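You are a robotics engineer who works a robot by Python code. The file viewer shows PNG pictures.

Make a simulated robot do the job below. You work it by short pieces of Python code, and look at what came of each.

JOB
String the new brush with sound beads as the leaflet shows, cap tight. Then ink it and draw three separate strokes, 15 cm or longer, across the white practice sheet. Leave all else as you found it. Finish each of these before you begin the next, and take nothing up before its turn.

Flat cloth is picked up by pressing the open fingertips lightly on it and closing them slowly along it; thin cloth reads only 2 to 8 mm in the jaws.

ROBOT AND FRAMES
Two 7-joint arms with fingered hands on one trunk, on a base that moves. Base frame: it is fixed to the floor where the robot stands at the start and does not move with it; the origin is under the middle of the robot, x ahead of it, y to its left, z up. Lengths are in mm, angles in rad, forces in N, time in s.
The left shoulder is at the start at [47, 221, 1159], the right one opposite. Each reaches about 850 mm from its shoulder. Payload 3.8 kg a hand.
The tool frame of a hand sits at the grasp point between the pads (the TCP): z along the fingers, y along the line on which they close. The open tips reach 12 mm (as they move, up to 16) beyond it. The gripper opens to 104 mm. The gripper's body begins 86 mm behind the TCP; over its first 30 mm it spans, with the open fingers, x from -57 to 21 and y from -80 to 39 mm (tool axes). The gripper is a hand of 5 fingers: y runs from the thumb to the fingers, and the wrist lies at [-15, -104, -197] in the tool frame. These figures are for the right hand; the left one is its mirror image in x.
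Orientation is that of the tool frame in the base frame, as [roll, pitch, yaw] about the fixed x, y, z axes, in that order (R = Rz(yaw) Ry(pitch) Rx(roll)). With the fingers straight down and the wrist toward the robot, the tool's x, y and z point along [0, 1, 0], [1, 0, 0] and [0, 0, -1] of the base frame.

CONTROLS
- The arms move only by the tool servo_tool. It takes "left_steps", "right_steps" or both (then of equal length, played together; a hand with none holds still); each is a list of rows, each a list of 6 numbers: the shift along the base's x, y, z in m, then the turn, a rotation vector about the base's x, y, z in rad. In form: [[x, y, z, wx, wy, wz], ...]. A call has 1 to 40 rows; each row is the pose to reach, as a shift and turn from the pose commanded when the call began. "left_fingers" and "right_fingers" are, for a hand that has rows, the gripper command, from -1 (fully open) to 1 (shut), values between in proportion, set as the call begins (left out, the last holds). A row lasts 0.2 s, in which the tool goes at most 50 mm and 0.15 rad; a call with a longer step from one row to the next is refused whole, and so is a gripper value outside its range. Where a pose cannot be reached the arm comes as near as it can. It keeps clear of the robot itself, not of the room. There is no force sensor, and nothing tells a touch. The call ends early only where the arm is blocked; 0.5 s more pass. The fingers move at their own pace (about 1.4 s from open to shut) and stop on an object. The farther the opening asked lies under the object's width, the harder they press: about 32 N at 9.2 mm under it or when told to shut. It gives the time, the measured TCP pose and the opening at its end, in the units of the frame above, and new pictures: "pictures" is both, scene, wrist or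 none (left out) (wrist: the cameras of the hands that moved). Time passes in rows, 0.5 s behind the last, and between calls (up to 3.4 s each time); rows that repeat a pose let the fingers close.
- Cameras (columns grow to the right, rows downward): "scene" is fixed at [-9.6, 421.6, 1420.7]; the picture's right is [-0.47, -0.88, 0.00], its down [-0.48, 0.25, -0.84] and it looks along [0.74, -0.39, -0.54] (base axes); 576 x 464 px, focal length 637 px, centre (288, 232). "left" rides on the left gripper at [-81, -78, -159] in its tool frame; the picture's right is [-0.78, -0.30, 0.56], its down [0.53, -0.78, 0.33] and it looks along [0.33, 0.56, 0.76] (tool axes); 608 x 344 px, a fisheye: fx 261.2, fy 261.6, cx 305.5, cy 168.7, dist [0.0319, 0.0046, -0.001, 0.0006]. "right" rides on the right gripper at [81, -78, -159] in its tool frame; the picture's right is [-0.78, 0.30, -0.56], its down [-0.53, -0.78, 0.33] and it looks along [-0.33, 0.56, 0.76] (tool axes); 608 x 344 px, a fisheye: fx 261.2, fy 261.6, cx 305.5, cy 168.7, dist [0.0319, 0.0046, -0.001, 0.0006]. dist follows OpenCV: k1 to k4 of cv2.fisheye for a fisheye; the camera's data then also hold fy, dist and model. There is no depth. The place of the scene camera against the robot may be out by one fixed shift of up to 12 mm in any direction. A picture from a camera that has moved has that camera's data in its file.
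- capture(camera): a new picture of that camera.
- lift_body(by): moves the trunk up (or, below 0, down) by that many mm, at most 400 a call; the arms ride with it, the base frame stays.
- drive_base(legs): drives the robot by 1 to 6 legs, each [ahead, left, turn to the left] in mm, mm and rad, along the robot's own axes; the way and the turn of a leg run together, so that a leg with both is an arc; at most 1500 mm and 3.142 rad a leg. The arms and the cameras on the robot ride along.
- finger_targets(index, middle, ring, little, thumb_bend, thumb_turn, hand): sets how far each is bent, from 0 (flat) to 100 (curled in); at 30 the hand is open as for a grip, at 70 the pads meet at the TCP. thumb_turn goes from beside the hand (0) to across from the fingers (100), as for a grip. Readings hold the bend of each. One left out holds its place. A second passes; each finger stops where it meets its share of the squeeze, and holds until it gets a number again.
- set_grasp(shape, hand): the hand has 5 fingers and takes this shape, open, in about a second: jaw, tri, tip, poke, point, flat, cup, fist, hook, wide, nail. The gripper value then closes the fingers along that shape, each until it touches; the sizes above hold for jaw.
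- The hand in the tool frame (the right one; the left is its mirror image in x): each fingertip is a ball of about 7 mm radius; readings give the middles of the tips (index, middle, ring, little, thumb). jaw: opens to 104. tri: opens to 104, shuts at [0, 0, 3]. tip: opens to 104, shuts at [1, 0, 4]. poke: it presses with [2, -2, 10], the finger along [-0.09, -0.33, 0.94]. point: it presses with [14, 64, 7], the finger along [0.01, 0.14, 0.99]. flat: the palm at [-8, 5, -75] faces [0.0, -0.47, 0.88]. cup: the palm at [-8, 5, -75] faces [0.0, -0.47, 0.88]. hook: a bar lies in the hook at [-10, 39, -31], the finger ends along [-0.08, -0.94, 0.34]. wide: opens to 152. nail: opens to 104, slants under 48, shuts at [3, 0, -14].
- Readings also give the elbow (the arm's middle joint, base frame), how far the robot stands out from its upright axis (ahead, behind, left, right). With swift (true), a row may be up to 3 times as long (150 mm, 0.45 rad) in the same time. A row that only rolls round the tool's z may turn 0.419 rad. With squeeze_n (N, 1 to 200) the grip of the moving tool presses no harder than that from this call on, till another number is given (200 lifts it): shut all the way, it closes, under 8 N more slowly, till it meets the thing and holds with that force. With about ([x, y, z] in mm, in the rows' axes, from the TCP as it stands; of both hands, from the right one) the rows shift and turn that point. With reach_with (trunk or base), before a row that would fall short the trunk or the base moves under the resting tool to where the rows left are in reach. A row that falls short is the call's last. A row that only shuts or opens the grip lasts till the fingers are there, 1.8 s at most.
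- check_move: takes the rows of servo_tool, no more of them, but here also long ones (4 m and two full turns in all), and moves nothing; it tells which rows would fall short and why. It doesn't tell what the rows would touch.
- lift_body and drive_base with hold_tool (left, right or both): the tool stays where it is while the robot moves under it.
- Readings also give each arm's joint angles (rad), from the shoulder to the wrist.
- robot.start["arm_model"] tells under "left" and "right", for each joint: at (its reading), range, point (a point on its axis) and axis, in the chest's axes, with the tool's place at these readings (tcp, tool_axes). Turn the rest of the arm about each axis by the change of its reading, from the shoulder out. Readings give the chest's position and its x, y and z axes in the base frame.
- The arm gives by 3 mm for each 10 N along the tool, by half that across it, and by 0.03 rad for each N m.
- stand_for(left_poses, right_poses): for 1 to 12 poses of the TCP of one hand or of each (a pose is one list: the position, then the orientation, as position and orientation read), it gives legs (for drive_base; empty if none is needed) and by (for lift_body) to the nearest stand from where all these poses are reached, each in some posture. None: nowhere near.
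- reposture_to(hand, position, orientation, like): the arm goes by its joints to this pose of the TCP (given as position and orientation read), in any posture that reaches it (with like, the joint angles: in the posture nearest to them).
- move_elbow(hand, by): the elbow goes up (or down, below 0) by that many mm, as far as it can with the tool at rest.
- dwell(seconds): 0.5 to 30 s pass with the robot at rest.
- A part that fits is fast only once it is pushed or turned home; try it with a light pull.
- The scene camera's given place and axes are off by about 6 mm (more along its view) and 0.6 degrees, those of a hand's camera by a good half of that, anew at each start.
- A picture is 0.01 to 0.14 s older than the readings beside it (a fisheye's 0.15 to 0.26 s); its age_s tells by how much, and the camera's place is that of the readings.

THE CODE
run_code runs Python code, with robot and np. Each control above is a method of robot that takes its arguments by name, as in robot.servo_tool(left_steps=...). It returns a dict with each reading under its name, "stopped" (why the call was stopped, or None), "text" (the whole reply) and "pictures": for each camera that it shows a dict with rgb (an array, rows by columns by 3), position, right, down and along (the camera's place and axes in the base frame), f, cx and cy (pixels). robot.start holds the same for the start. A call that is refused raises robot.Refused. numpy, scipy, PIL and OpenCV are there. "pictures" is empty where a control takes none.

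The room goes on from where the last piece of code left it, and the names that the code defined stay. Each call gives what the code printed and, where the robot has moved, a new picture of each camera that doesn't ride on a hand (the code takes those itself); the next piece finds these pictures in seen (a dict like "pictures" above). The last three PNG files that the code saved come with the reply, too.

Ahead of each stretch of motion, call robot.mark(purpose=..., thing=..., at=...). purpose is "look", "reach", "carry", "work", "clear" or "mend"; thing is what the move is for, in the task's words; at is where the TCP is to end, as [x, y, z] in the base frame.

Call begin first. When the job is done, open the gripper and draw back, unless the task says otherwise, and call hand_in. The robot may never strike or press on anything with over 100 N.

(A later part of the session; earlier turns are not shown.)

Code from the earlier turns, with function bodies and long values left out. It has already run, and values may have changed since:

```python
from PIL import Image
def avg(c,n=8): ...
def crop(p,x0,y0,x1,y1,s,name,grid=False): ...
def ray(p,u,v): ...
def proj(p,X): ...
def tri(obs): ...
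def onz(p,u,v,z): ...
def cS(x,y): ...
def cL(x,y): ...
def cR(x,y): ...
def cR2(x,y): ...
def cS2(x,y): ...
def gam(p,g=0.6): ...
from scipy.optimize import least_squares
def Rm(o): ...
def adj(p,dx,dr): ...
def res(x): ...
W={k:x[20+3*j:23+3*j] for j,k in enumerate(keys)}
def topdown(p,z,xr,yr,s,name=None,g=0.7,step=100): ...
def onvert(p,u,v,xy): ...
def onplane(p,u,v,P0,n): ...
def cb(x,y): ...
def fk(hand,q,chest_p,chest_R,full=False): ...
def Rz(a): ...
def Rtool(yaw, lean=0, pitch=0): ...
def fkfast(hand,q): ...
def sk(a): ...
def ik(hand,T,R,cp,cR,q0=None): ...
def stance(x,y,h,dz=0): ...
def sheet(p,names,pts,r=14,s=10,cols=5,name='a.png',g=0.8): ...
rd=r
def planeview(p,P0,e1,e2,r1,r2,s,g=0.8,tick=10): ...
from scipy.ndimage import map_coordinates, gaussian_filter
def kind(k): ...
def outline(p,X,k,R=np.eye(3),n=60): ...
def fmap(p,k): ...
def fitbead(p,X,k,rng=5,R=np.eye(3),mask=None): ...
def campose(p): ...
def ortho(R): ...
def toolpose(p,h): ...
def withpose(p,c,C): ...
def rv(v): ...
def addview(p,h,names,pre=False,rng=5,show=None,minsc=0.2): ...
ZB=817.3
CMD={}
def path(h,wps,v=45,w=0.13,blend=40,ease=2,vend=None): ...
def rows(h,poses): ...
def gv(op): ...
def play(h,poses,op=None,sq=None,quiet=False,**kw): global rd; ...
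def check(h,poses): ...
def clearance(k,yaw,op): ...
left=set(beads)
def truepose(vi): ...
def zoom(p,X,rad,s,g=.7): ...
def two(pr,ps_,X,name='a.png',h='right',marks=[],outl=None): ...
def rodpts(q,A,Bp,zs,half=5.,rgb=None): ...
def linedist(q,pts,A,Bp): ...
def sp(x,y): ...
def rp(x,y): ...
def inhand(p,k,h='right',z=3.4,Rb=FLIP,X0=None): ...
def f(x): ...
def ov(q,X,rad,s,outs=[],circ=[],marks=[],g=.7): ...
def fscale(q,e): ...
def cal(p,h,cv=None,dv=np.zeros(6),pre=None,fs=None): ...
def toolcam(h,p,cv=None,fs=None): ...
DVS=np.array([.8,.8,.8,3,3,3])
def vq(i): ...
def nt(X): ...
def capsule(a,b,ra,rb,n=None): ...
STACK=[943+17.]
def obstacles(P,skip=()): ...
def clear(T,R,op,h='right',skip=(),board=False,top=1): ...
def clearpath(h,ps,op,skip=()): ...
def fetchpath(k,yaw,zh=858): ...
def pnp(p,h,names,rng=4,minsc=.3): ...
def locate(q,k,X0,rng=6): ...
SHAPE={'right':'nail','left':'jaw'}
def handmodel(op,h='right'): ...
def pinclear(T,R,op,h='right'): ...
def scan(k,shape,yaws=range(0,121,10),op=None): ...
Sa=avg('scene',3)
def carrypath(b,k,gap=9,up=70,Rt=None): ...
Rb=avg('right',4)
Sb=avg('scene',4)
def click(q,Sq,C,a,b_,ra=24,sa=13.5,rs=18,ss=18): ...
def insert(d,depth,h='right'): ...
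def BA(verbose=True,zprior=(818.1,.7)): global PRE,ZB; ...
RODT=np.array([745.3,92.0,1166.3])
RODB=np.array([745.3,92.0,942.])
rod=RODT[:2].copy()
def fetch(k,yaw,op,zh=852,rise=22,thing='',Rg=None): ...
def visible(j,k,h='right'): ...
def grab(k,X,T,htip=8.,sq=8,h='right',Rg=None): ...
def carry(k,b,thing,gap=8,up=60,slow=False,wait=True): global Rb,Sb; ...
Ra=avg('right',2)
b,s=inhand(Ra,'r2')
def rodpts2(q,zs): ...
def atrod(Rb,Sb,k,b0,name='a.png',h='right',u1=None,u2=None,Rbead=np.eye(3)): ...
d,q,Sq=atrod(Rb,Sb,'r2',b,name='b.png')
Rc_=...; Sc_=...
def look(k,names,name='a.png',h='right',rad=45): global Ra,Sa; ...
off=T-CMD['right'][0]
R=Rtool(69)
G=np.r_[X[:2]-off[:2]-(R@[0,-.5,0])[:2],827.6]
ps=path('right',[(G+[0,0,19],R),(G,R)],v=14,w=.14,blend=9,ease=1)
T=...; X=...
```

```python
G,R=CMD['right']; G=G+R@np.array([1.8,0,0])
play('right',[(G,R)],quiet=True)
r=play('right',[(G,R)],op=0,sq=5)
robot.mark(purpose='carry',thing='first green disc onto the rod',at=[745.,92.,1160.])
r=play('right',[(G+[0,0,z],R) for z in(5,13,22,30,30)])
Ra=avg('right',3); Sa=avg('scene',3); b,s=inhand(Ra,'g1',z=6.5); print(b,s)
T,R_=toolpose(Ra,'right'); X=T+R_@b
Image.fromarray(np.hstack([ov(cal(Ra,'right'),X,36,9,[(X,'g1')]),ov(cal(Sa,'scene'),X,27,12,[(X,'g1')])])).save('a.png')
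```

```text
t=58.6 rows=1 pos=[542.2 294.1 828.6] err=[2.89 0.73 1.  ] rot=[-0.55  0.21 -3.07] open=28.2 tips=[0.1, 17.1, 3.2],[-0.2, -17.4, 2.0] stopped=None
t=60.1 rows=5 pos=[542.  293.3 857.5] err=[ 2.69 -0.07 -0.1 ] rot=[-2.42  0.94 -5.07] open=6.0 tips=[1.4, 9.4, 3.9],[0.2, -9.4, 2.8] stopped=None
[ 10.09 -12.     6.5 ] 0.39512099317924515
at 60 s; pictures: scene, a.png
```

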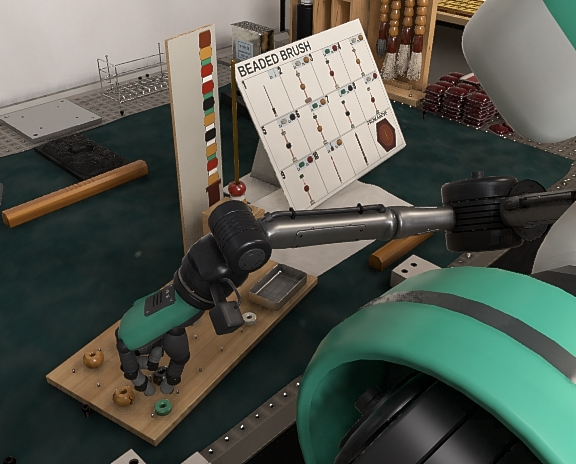

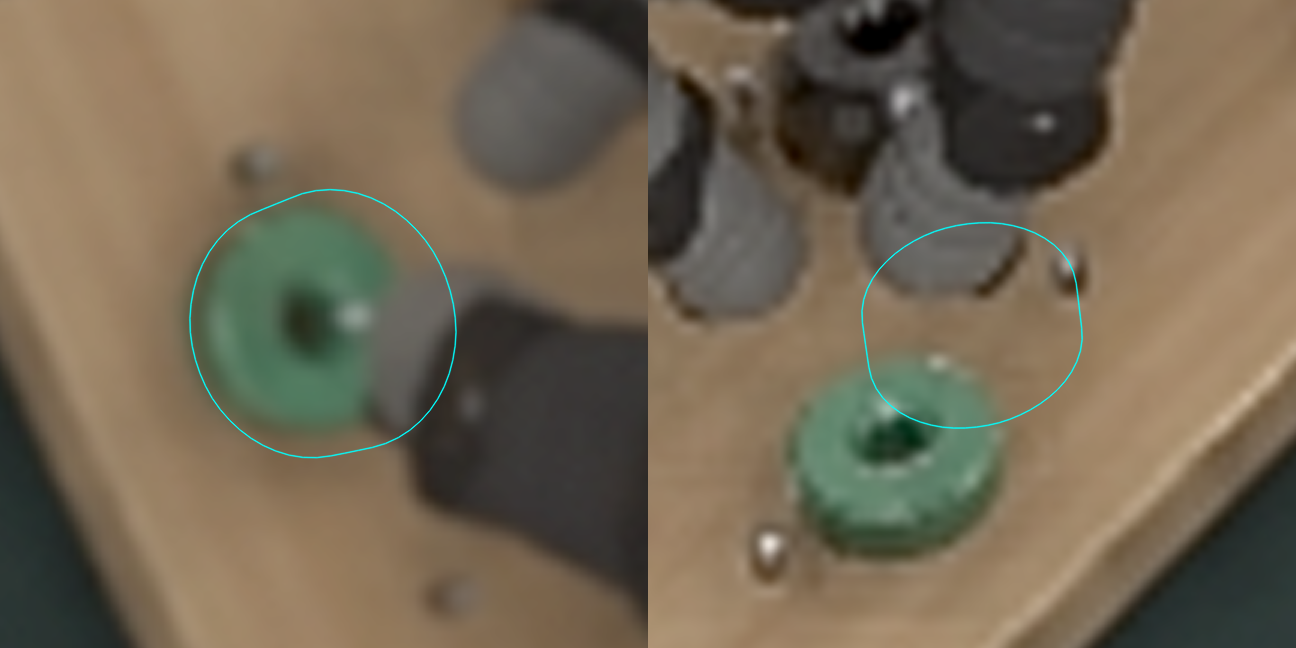

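```python
Sq=cal(Sa,'scene'); Xs,s=locate(Sq,'g1',W['g1'],4); print(Xs-W['g1'],s); W['g1']=Xs
scan('g1','nail',range(0,121,6))
robot.mark(purpose='mend',thing='first green disc, not taken by the round tips',at=[*map(float,Xs[:2]),811.])
r=robot.set_grasp(shape='nail',hand='right'); SHAPE['right']='nail'
```

```text
[-0.23 -1.71  0.  ] 0.6502679852635789
g1 0:-2k1/11 6:1k1/12 12:5k1/13 18:4oX/14 24:0oX/13 30:-3oX/12 36:-5oX/10 42:-7oX/9 48:-7oX/7 54:-5oX/6 60:-3oX/4 66:0oX/3 72:4oX/1 78:8oX/-0 84:8oX/-2 90:7oX/-3 96:6oX/-4 102:7oX/-5 108:8oX/-5 114:9oX/-5 120:10k1/-4
at 61 s; pictures: scene
```

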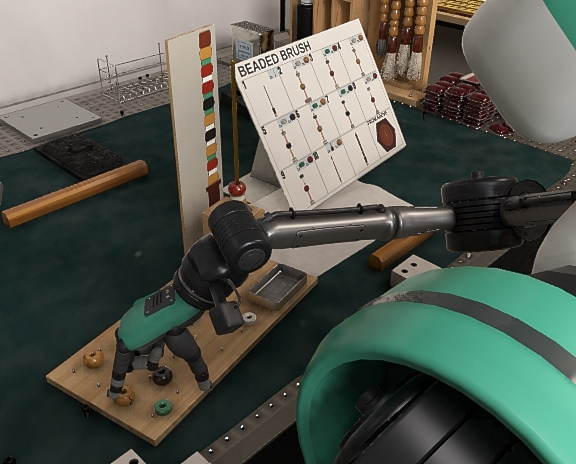

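```python
NT=np.array([2.2,-.8,-14.6]); R=Rtool(72); T0,R0_=CMD['right']
Hv=np.r_[W['g1'][:2]-[.3,-.3],ZB+26]-R@NT
ps=[(np.r_[T0[:2]+(Hv-T0)[:2]*t,T0[2]],Rtool(69+3*t)) for t in(.25,.5,.75,1)]+[(Hv+[0,0,z],R) for z in(19,9,2,0,0)]
play('right',ps,op=31)
X,T,R_=look('g1',[])
```

```text
t=63.4 rows=9 pos=[543.3 289.2 828.2] err=[ 2.19 -2.21 -1.17] rot=[-4.66 -2.68 -4.44] open=32.2 tips=[2.3, 23.3, -13.6],[1.7, -24.4, -14.8] stopped=None
{'g1': 0.1} true-cmd [-0.05 -1.4  -0.83] moved: scene [-0.2   0.13] 0.63 hand [-0.1 -0. ] 0.57 in tool [2.31 0.35 6.57] tip heights [24.1, 25.5]
at 63 s; pictures: scene, a.png
```

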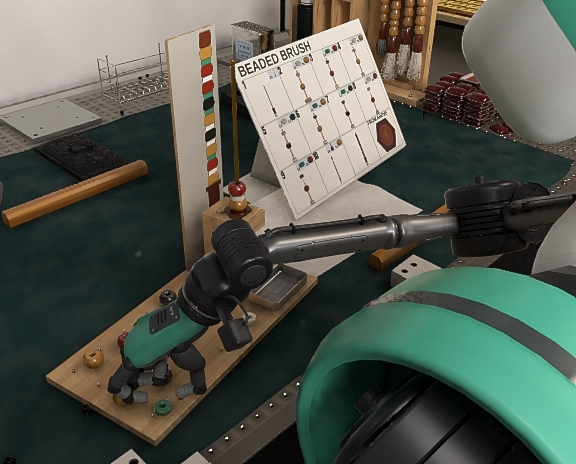

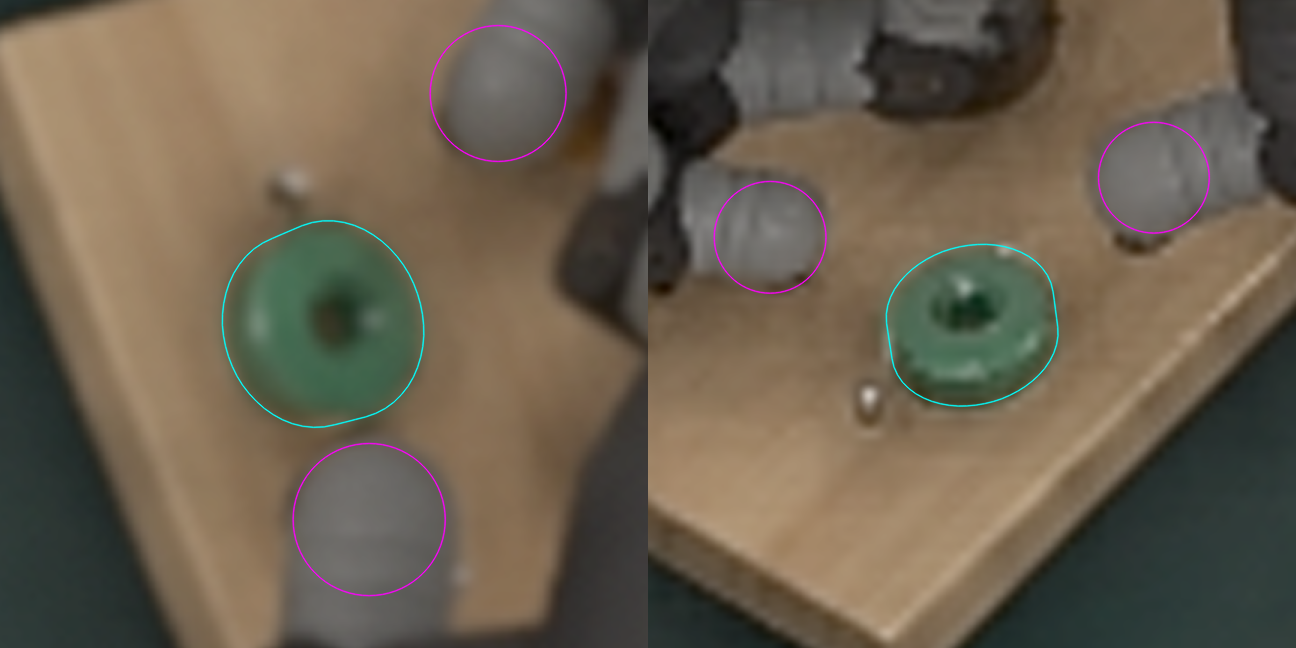

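```python
def grab(k,X,T,zc=None,sq=None,h='right'):
    off=T-CMD[h][0]; R=CMD[h][1]; nail=SHAPE[h]=='nail'; tipm=np.array([2.2*(1 if h=='right' else -1),-.8,-14.6]) if nail else np.array([0,-.5,3.4])
    G=np.r_[X[:2],0]-R@tipm-off; H0=CMD[h][0]; G[2]=zc if zc else (811. if nail else 829.5)
    d=H0[2]-G[2]
    play(h,[(np.r_[G[:2]*.7+H0[:2]*.3,H0[2]-.25*d],R),(G+[0,0,.35*d],R),(G+[0,0,.1*d],R),(G,R)],quiet=True)
    r=play(h,[(G,R)],op=0,sq=sq or (5 if nail else 8)); W[k]=X
    for i in range(2):
        if nail and r[h+'_opening']>20: r=play(h,[(G,R)]*2)
    return r
r=grab('g1',X,T)
Ra=avg('right',2); b,s=inhand(Ra,'g1',z=-11.5,X0=[2,-1,-11.5]); print(b,s)
assert 13<r['right_opening']<=20.5
d,q,Sq=carry('g1',b,'first green disc onto the rod',slow=True)
```

```text
t=66.1 rows=1 pos=[542.7 290.2 811.5] err=[ 1.35 -2.31  0.5 ] rot=[-4.66 -2.68 -4.44] open=15.9 tips=[3.0, 14.1, -13.5],[3.4, -16.6, -15.2] stopped=None
[  2.69  -1.01 -11.5 ] 0.4506469778846123
clear (6.7, 'oX', 'index')
t=70.1 rows=19 pos=[ 748.9   88.8 1167. ] err=[ 0.89 -2.74 -0.3 ] rot=[-0.45  0.38 -2.46] open=15.8 tips=[3.6, 15.3, -14.3],[1.5, -16.9, -15.2] stopped=None
true-cmd [ 0.46 -2.14 -1.95] rod lean [-0.07 -0.24] bead-rod [ 1.09 -1.2   7.78] in tool [ 2.43 -0.49 -8.73] err [-0.04  0.02] [-0.02 -0.1 ] scores 0.47 0.56 12 17 12
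at 70 s; pictures: scene, a.png
```

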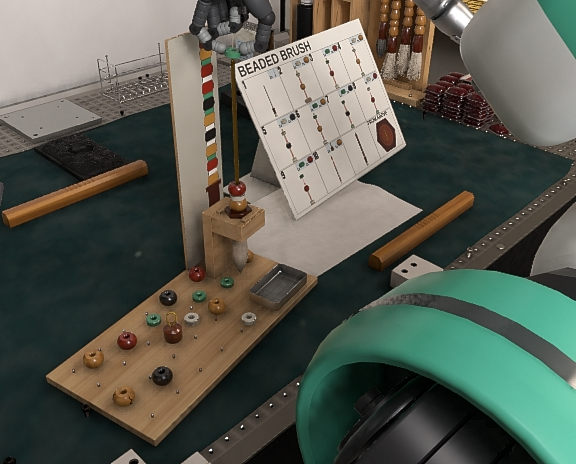

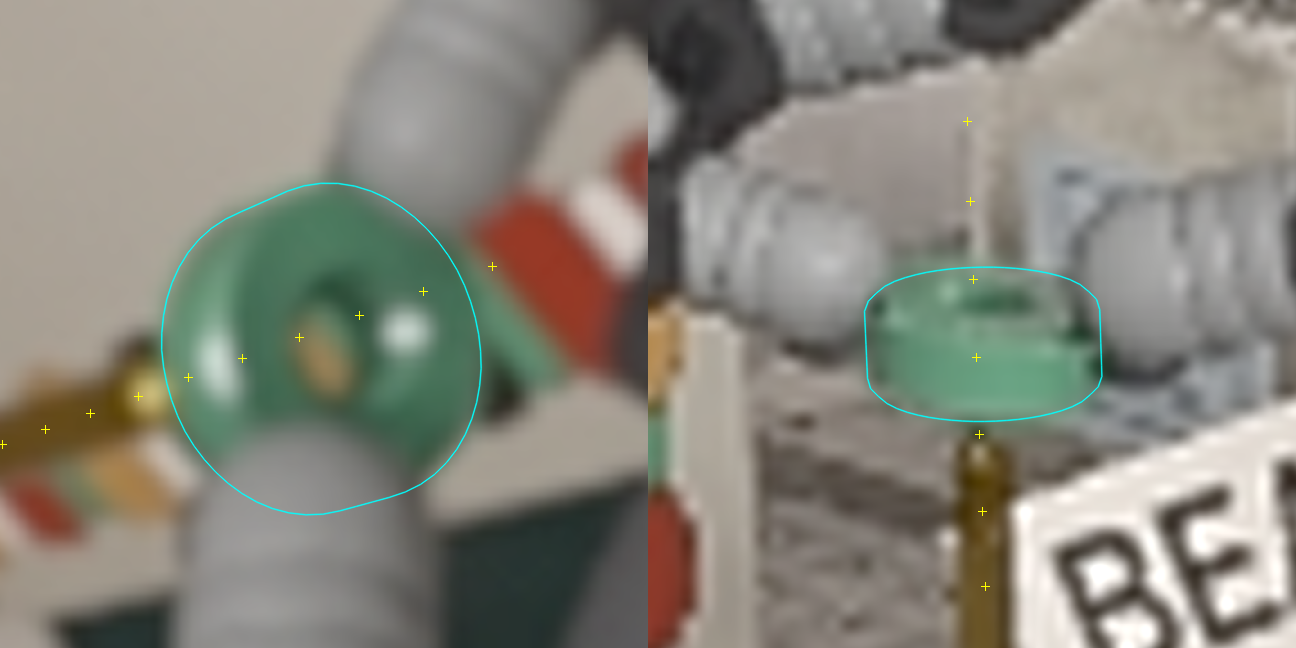

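```python
def threadcheck():
    global Rc_,Sc_
    Rc_=avg('right',2); Sc_=avg('scene',2); two(Rc_,Sc_,RODT-[0,0,10],marks=[RODT])
insert(-d[:2]*.8,d[2]+11); threadcheck()
_clear=clear
SH={'right':None,'left':None}
def clear(T,R,op,h='right',skip=(),board=False,top=1):
    out=_clear(T,R,op,h,skip,board,top=6)
    wp=T+R@np.array([-15 if h=='right' else 15,-104,-197.]); el=np.array(rd[h+'_elbow'],float); dv_=(el-wp)/np.linalg.norm(el-wp)
    P=wp+np.arange(20,300,10)[:,None]*dv_
    for k,d_ in obstacles(P,skip).items():
        if k in('rod','stack','strip','block'): out.append((round(float(d_.min()-38),1),k,'forearm'))
    out.sort(); return out[0] if top==1 else out[:top]
```

```text
t=71.3 rows=3 pos=[ 747.6   92.6 1150.1] err=[0.46 0.09 1.58] rot=[-0.45  0.38 -2.46] open=16.0 tips=[3.6, 15.3, -14.3],[1.5, -16.9, -15.2] stopped=None
at 71 s; pictures: scene, a.png
```

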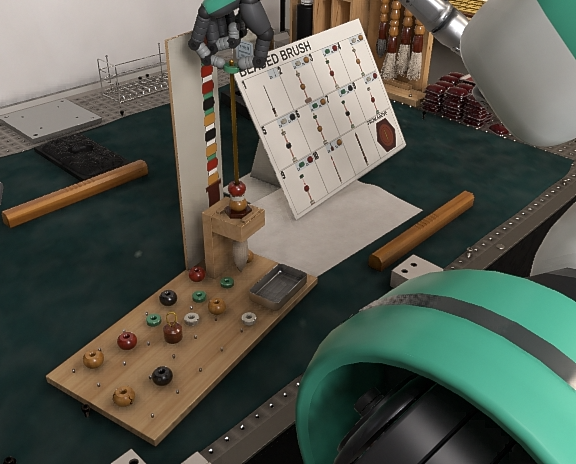

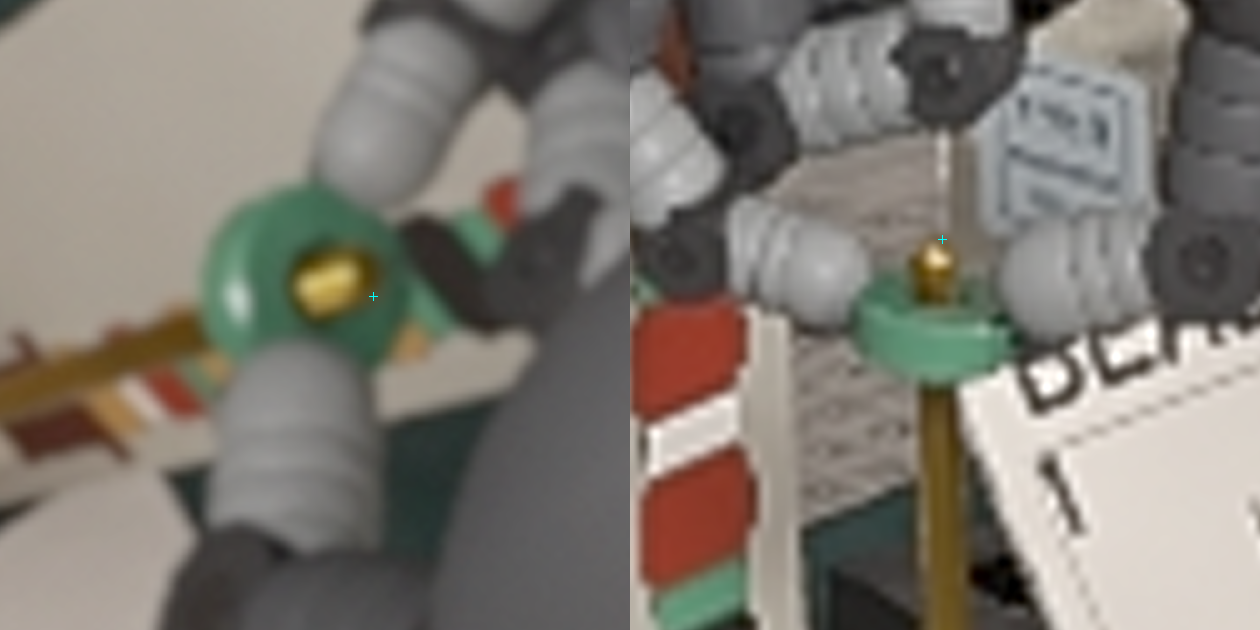

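```python
def release(shape,thing):
    robot.mark(purpose='clear',thing=thing,at=[*map(float,CMD['right'][0])])
    r=robot.set_grasp(shape=shape,hand='right'); SHAPE['right']=shape
release('tip','green disc, let go on the rod'); STACK[0]+=8
OFF=np.array([-.5,-1.,-.5])
X,T,R_=fetch('o1',45,37,thing='second amber bead')
```

```text
clear (16.6, 'o1', 'thumb') [(8.3, 'rod', 'curl'), (11.5, 'rod', 'curl')]
t=75.9 rows=15 pos=[659.4 346.2 853.3] err=[ 1.76 -1.06  1.3 ] rot=[-0.42  1.83 -2.19] open=37.0 tips=[-0.2, 25.5, 4.8],[-0.3, -26.6, 3.3] stopped=None
{'k2': 0.1, 'oX': 0.1, 'g2': 0.4, 'o1': 0.3} true-cmd [ 0.39 -0.96  0.69] moved: scene [ 0.49 -0.14] 0.58 hand [-0.18  0.22] 0.62 in tool [ 0.74 -0.6  26.22] tip heights [29.9, 31.5]
at 76 s; pictures: scene, a.png
```

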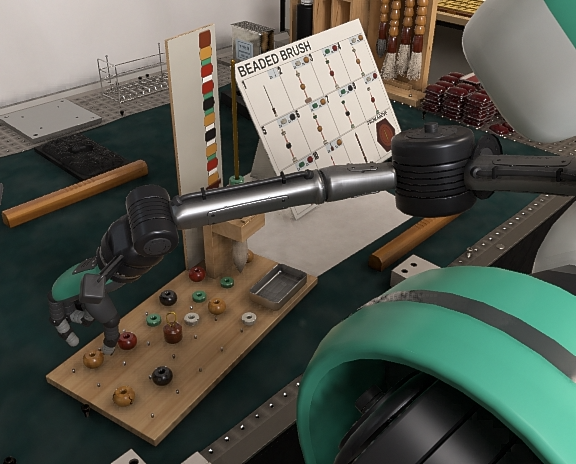

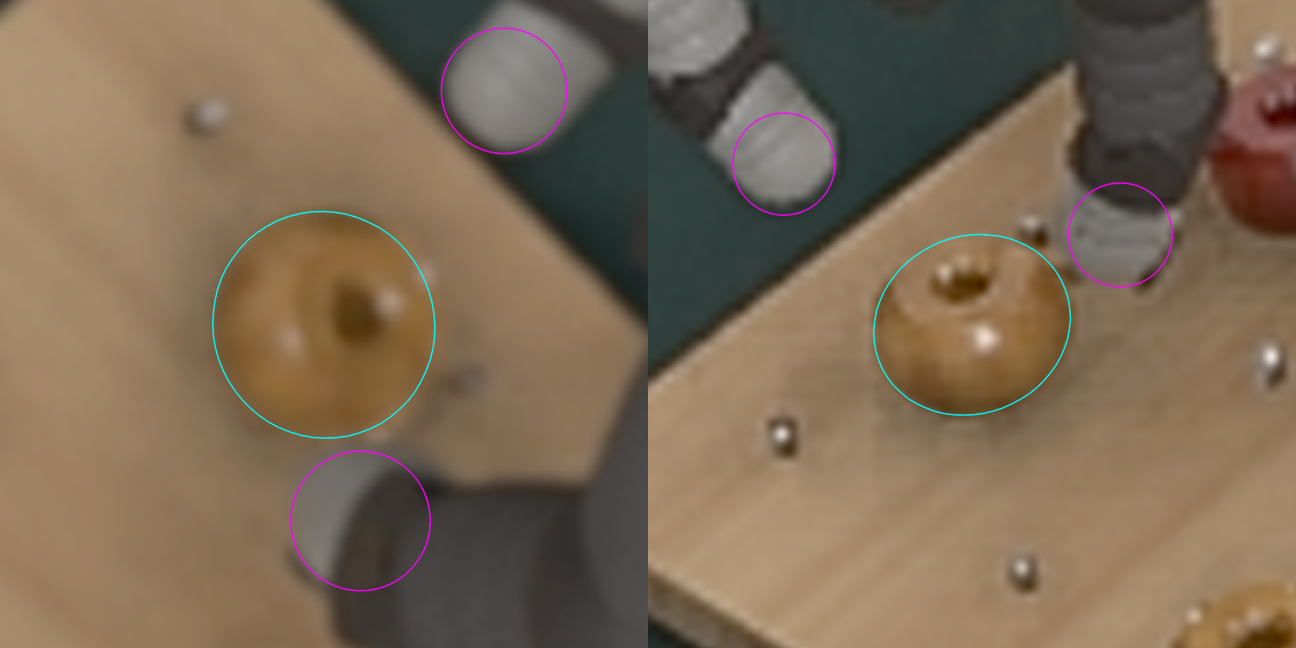

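```python
def do_round(k,X,T,thing,zc=829.):
    r=grab(k,X,T,zc=zc); Ra=avg('right',2); b,s=inhand(Ra,k,z=4.5); print(b,s)
    assert 19<r['right_opening']<26
    return carry(k,b,thing)
def do_disc(k,X,T,thing):
    r=grab(k,X,T); Ra=avg('right',2); b,s=inhand(Ra,k,z=-10,X0=[2,-1,-10]); print(b,s)
    assert 13<r['right_opening']<=20.5
    if s<.3 or np.hypot(b[0]-2.4,b[1]+1)>3: b=np.array([2.4,-1,-10.])
    return carry(k,b,thing,slow=True)
OFFR=np.array([.6,-1.2,-1.])
d,q,Sq=do_round('o1',X,T,'second amber bead onto the rod')
```

```text
t=78.6 rows=1 pos=[658.9 348.7 829.3] err=[1.98 0.9  0.3 ] rot=[-0.42  1.83 -4.19] open=21.9 tips=[1.8, 16.1, 3.3],[-0.1, -18.7, 3.8] stopped=None
[-1.91  1.33  4.5 ] 0.5867645681468571
clear (23.4, 'rod', 'index')
t=82.9 rows=19 pos=[ 743.9   91.4 1187.7] err=[ 1.52 -2.   -0.6 ] rot=[-1.22  1.03 -3.46] open=21.7 tips=[0.0, 16.4, 4.0],[0.7, -18.8, 2.2] stopped=None
true-cmd [ 0.1  -1.39  0.09] rod lean [-0.1  -0.14] bead-rod [-1.21 -0.81 17.73] in tool [-1.79  0.23  4.36] err [ 0.02 -0.03] [0.01 0.02] scores 0.55 0.76 11 14 12
at 83 s; pictures: scene, a.png
```

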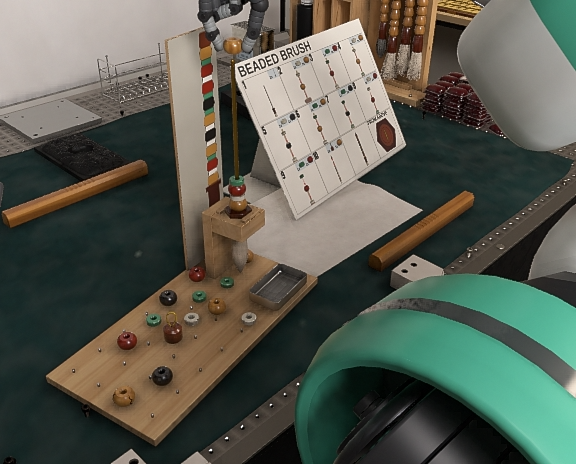

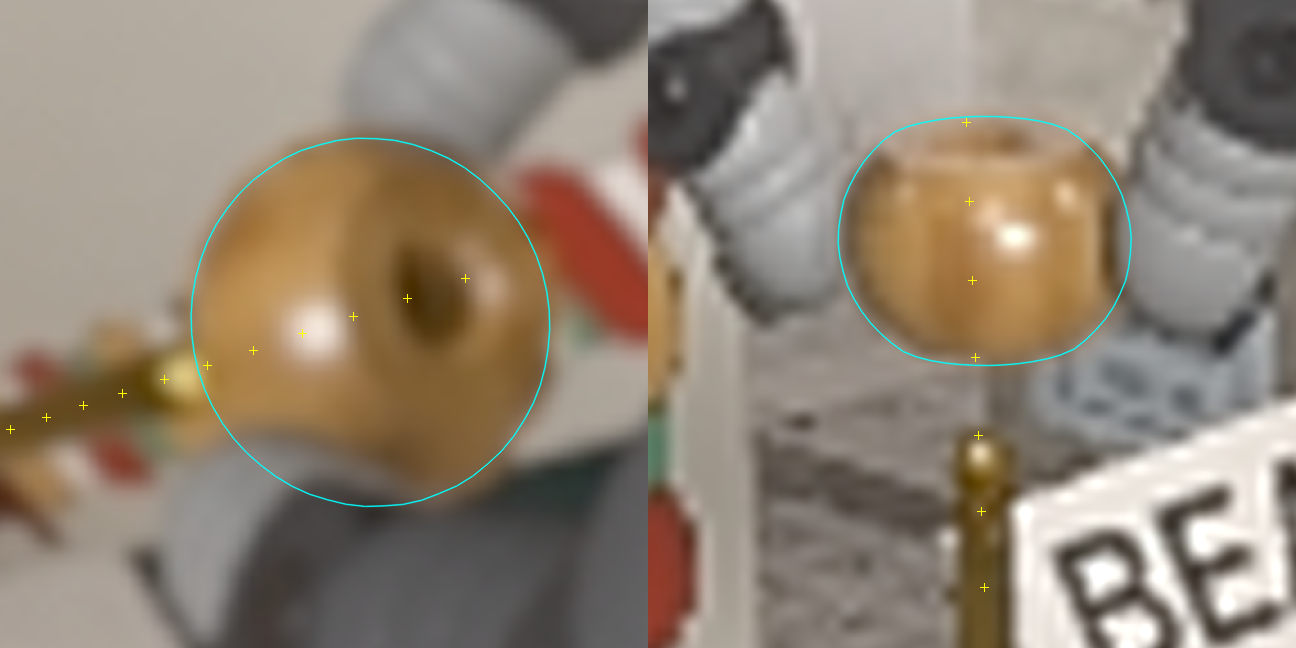

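```python
insert(-d[:2]*.8,d[2]+14); threadcheck()
sv=set(left)
for k in ['w3','k2','w1','o3','g3','k1']:
    scan(k,'nail' if kind(k)=='disc' else 'tip',range(-20,91,10)); left.discard(k)
left.update(sv)
```

```text
t=85.1 rows=6 pos=[ 744.3   94.7 1156.4] err=[ 0.95  0.65 -0.17] rot=[-1.22  1.03 -3.46] open=21.7 tips=[0.0, 16.4, 4.0],[-0.5, -18.8, 3.1] stopped=None
w3 -20:2tin/4 -10:6tin/8 0:7tin/11 10:3o3/14 20:-2o3/17 30:-6o3/15 40:-6o3/9 50:-3o3/5 60:3o3/3 70:4tin/5 80:-4tin/10 90:-10tin/8
k2 -20:9g2/21 -10:13g2/21 0:14w1/16 10:12w1/12 20:12w1/9 30:14w1/6 40:11g3/5 50:-0rod/6 60:-21rod/9 70:-24rod/13 80:-17rod/13 90:-33rod/9
w1 -20:1g3/-4 -10:5o3/-2 0:5o3/1 10:6o3/5 20:8o3/9 30:11o3/11 40:7g2/6 50:2g2/1 60:-0g2/-3 70:-4o3/-2 80:-10o3/-2 90:-26rod/-2
o3 -20:-4block/-3 -10:-7block/-1 0:-7block/2 10:-6block/5 20:-4g3/8 30:-2g3/10 40:2g3/7 50:1block/4 60:-2block/4 70:-5block/7 80:-10block/10 90:-13block/13
g3 -20:-7r3/4 -10:-5block/8 0:-7block/6 10:-12post/7 20:-11post/12 30:-6post/19 40:-13block/22 50:-20block/20 60:-26block/17 70:-30block/14 80:-32block/11 90:-41stack/8
k1 -20:25cap/10 -10:28cap/6 0:30cap/2 10:28cap/-1 20:24cap/-2 30:23cap/-0 40:24cap/-2 50:21oX/-4 60:16oX/-3 70:10oX/-1 80:6oX/2 90:3oX/4
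at 85 s; pictures: scene, a.png
```

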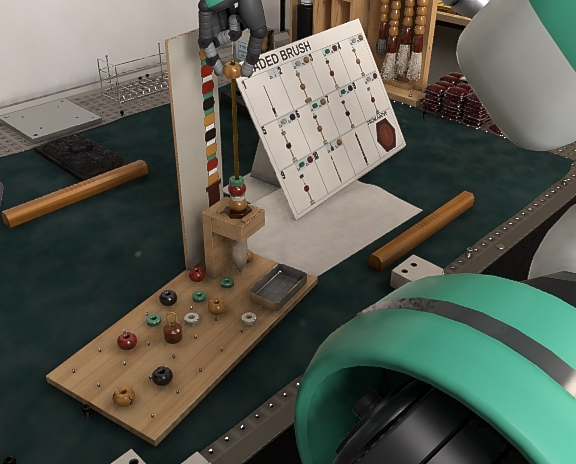

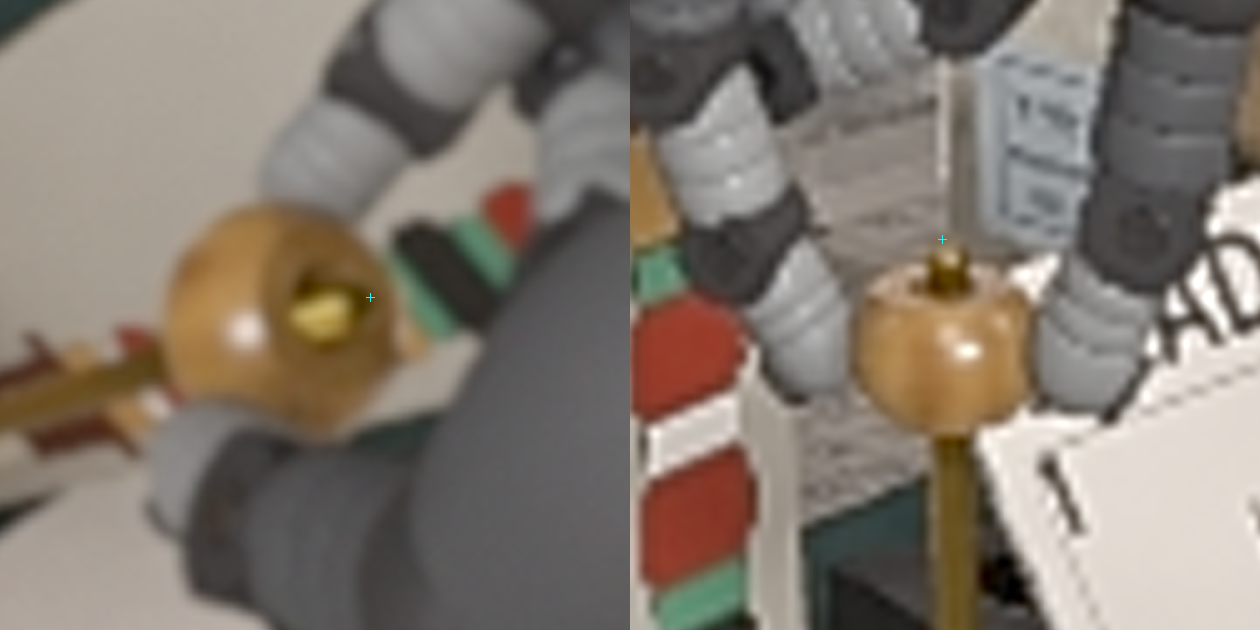

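```python
release('nail','amber bead, let go on the rod'); STACK[0]+=17
X,T,R_=fetch('w3',3,31,thing='second white disc',zh=850)
```

```text
clear (15.4, 'o3', 'index') [(14.7, 'rod', 'curl'), (18.8, 'rod', 'curl')]
t=89.3 rows=15 pos=[643.5 126.7 833.5] err=[2.41 0.21 1.3 ] rot=[-2.91 -1.75  0.85] open=31.3 tips=[2.1, 22.8, -13.0],[1.6, -23.5, -14.8] stopped=None
{'k2': 0.1, 'cap': 0.4, 'k1': 0.3, 'w1': 0.2, 'r1': 0.0, 'g3': 0.1, 'r3': 0.1, 'o3': 0.3, 'g2': 0.2, 'w3': 0.1} true-cmd [-0.54 -0.18  3.3 ] moved: scene [-0.12  0.71] 0.44 hand [0.04 0.13] 0.42 in tool [ 1.03  0.06 13.53] tip heights [30.5, 32.4]
at 89 s; pictures: scene, a.png
```

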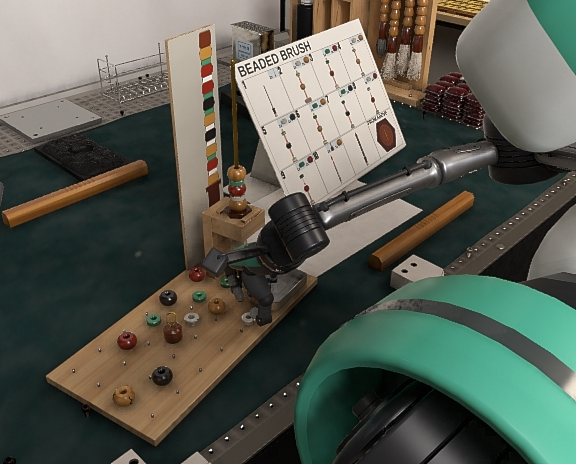

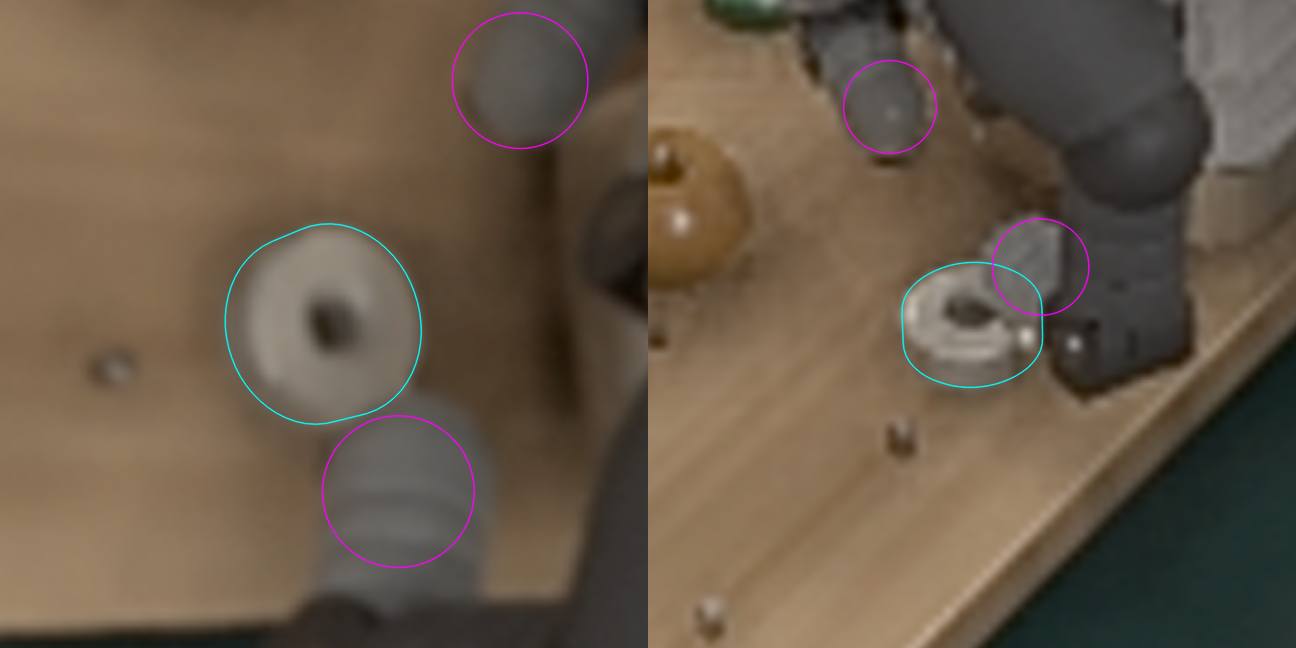

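```python
def zoff(T,h='right'): return .6*(T-CMD[h][0])[2]+.4*(rd[h+'_position'][2]-CMD[h][0][2])
def do_disc(k,X,T,thing):
    r=grab(k,X,T,zc=810.3-.75*zoff(T)); Ra=avg('right',2); b,s=inhand(Ra,k,z=-10,X0=[2,-1,-10]); print(b,s)
    assert 13<r['right_opening']<=20.5
    if s<.3 or np.hypot(b[0]-2.4,b[1]+1)>3: b=np.array([2.4,-1,-10.])
    globals()['b']=b
    return carry(k,b,thing,slow=True)
d,q,Sq=do_disc('w3',X,T,'second white disc onto the rod'); print(rd['right_elbow'],rd['right_joint angles'])
Image.fromarray(np.hstack([ov(q,RODT+[0,0,10],24,13.5),ov(Sq,RODT+[0,0,10],18,18)])).save('b.png')
```

```text
t=92.1 rows=1 pos=[642.6 123.5 809.9] err=[ 0.6  -1.84  1.48] rot=[-1.91 -1.69 -1.15] open=17.2 tips=[2.6, 14.4, -14.0],[3.2, -17.3, -14.7] stopped=None
[  0.91   0.5  -10.  ] 0.30438300292071163
clear (9.5, 'o3', 'index')
t=96.0 rows=18 pos=[ 749.    90.  1171.8] err=[ 3.92 -2.23  2.5 ] rot=[-0.45  0.38 -5.46] open=15.9 tips=[2.6, 14.4, -14.0],[3.2, -17.3, -14.7] stopped=None
true-cmd [ 1.44 -1.42  1.9 ] rod lean [-0.26 -0.01] bead-rod [ 1.11 -0.21 14.9 ] in tool [  0.92   0.51 -10.  ] err [1.07 0.98] [ 1.5  -0.99] scores 0.15 -0.0 10 16 12
[523.6, -227.4, 1201.2] [1.829, 0.559, -1.112, 1.309, 1.436, -1.471, 0.15]
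at 96 s; pictures: scene, a.png, b.png
```

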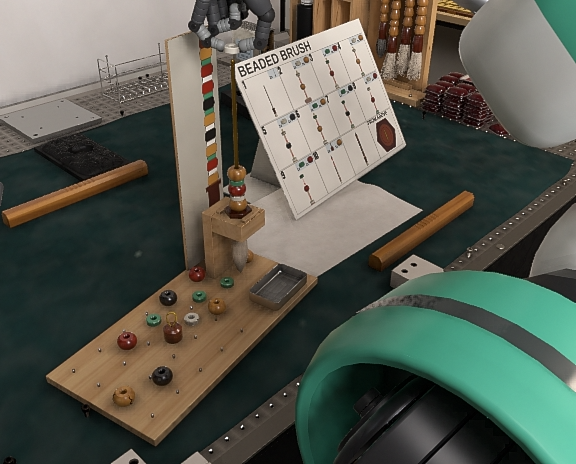

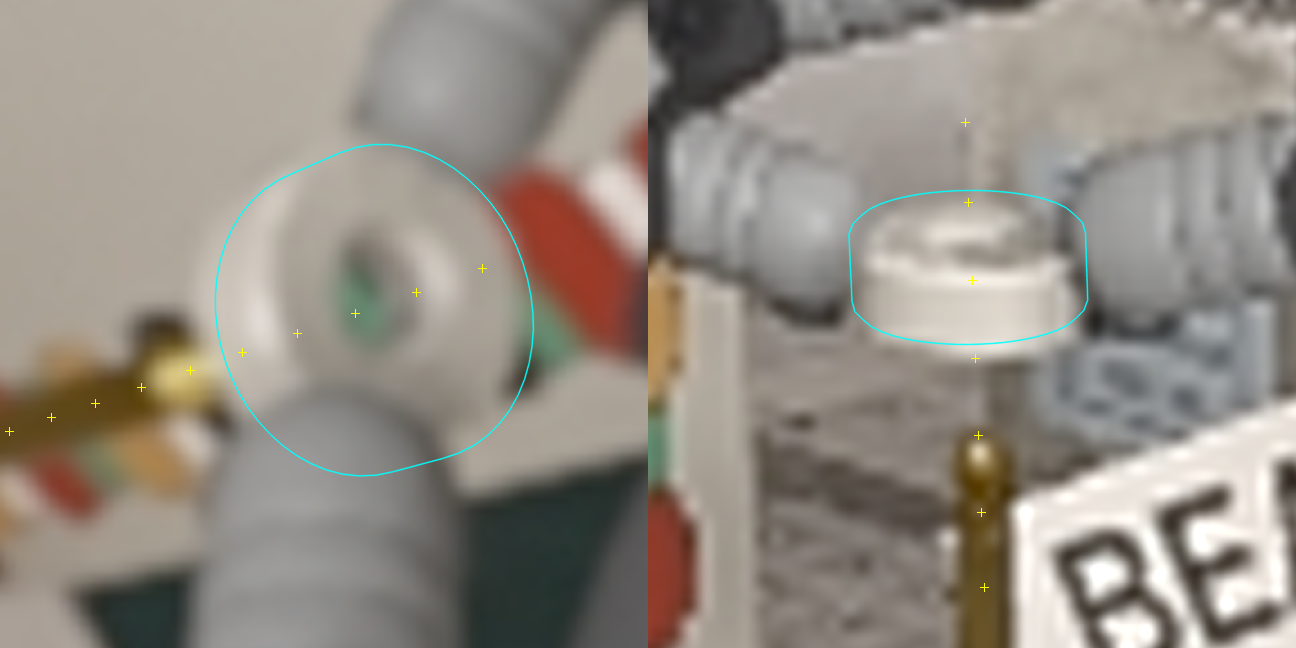

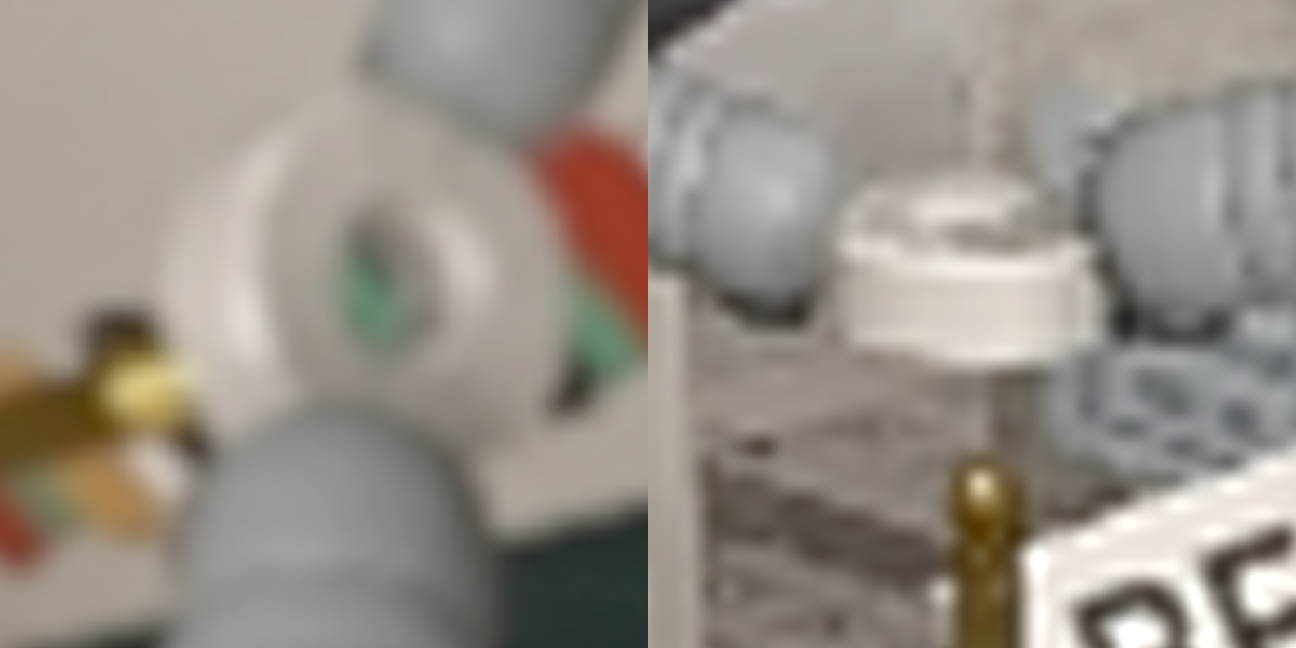

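```python
def manual(k,a,b_,b0):
    C=RODT+[0,0,10]; u1=proj(q,C)+(np.array(a)-324)/13.5; u2=proj(Sq,C)+(np.array(b_)-[972,324])/18
    return atrod(Rb,Sb,k,b0,name='b.png',u1=u1,u2=u2)[0]
d=manual('w3',(368,285),(966,271),b)
assert np.hypot(*d[:2])<3.5
insert(-d[:2]*.8,d[2]+11); threadcheck()
```

```text
true-cmd [ 0.92 -1.68  1.37] rod lean [-0.1  -0.14] bead-rod [-0.44  0.94 14.14] in tool [ 2.42  0.94 -9.76] err [-0.04  0.16] [-0.19 -0.07] scores 9 9 10 16 12
t=97.4 rows=5 pos=[ 745.5   89.6 1144.7] err=[ 0.07 -1.87  0.54] rot=[-1.98  1.67 -5.46] open=15.8 tips=[2.6, 14.4, -14.0],[1.8, -16.4, -15.6] stopped=None
at 97 s; pictures: scene, b.png, a.png
```

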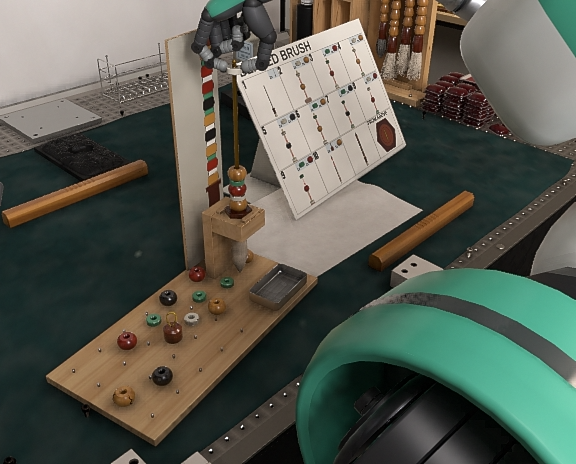

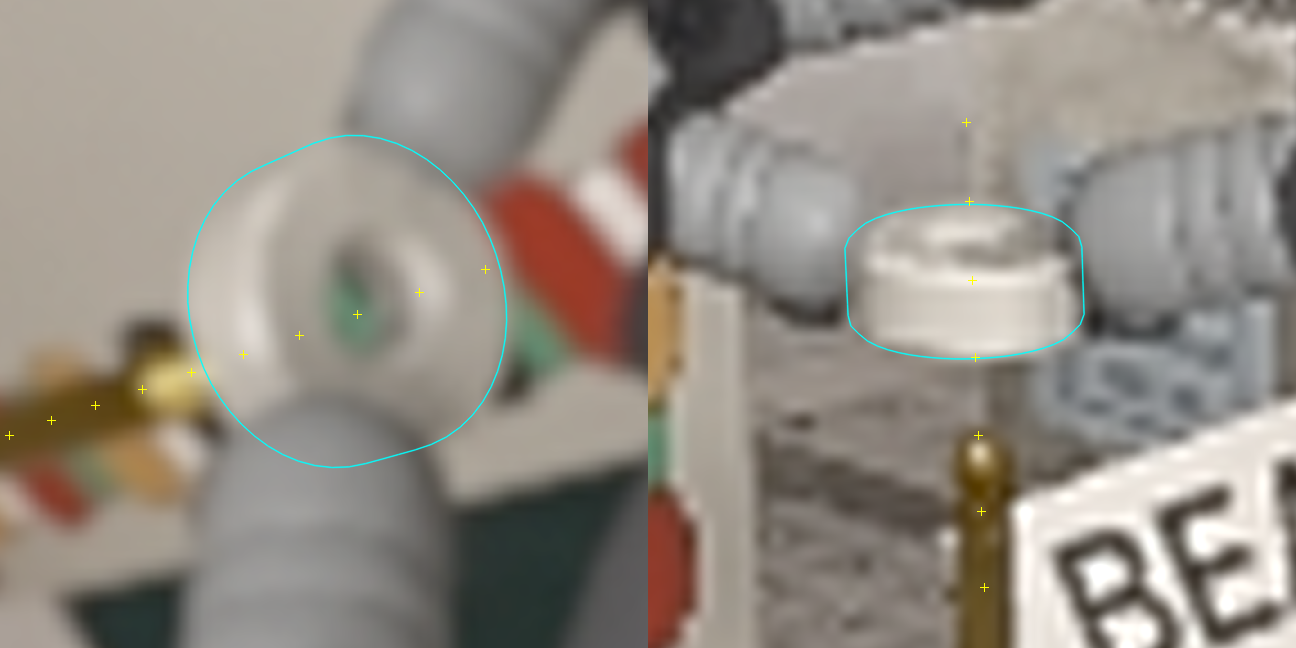

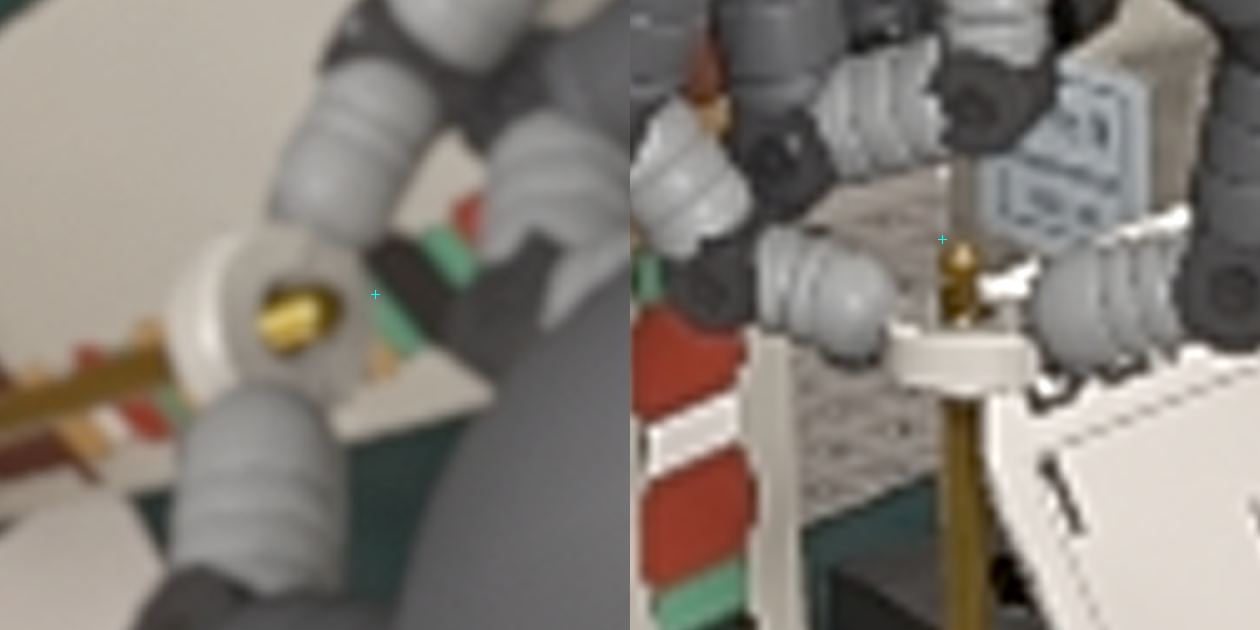

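```python
release('tip','white disc, let go on the rod'); STACK[0]+=8
OFF=np.array([0,-.8,0])
X,T,R_=fetch('k2',22,37,thing='first black bead')
```

```text
clear (16.1, 'rod', 'curl') [(3.9, 'rod', 'curl'), (6.9, 'rod', 'curl')]
t=101.6 rows=14 pos=[734.7 214.7 852.8] err=[ 0.8  -1.94  0.8 ] rot=[4.86 1.32 0.23] open=37.5 tips=[0.0, 25.2, 4.0],[0.3, -26.0, 3.3] stopped=None
{'cap': 2.0, 'k1': 0.4, 'w1': 0.4, 'r1': 0.2, 'o3': 0.3, 'g2': 0.4, 'k2': 0.7} true-cmd [-0.15 -1.03  0.45] moved: scene [-0.24  0.66] 0.72 hand [0.01 0.57] 0.68 in tool [ 0.53  0.48 25.98] tip heights [30.4, 31.2]
at 102 s; pictures: scene, a.png
```

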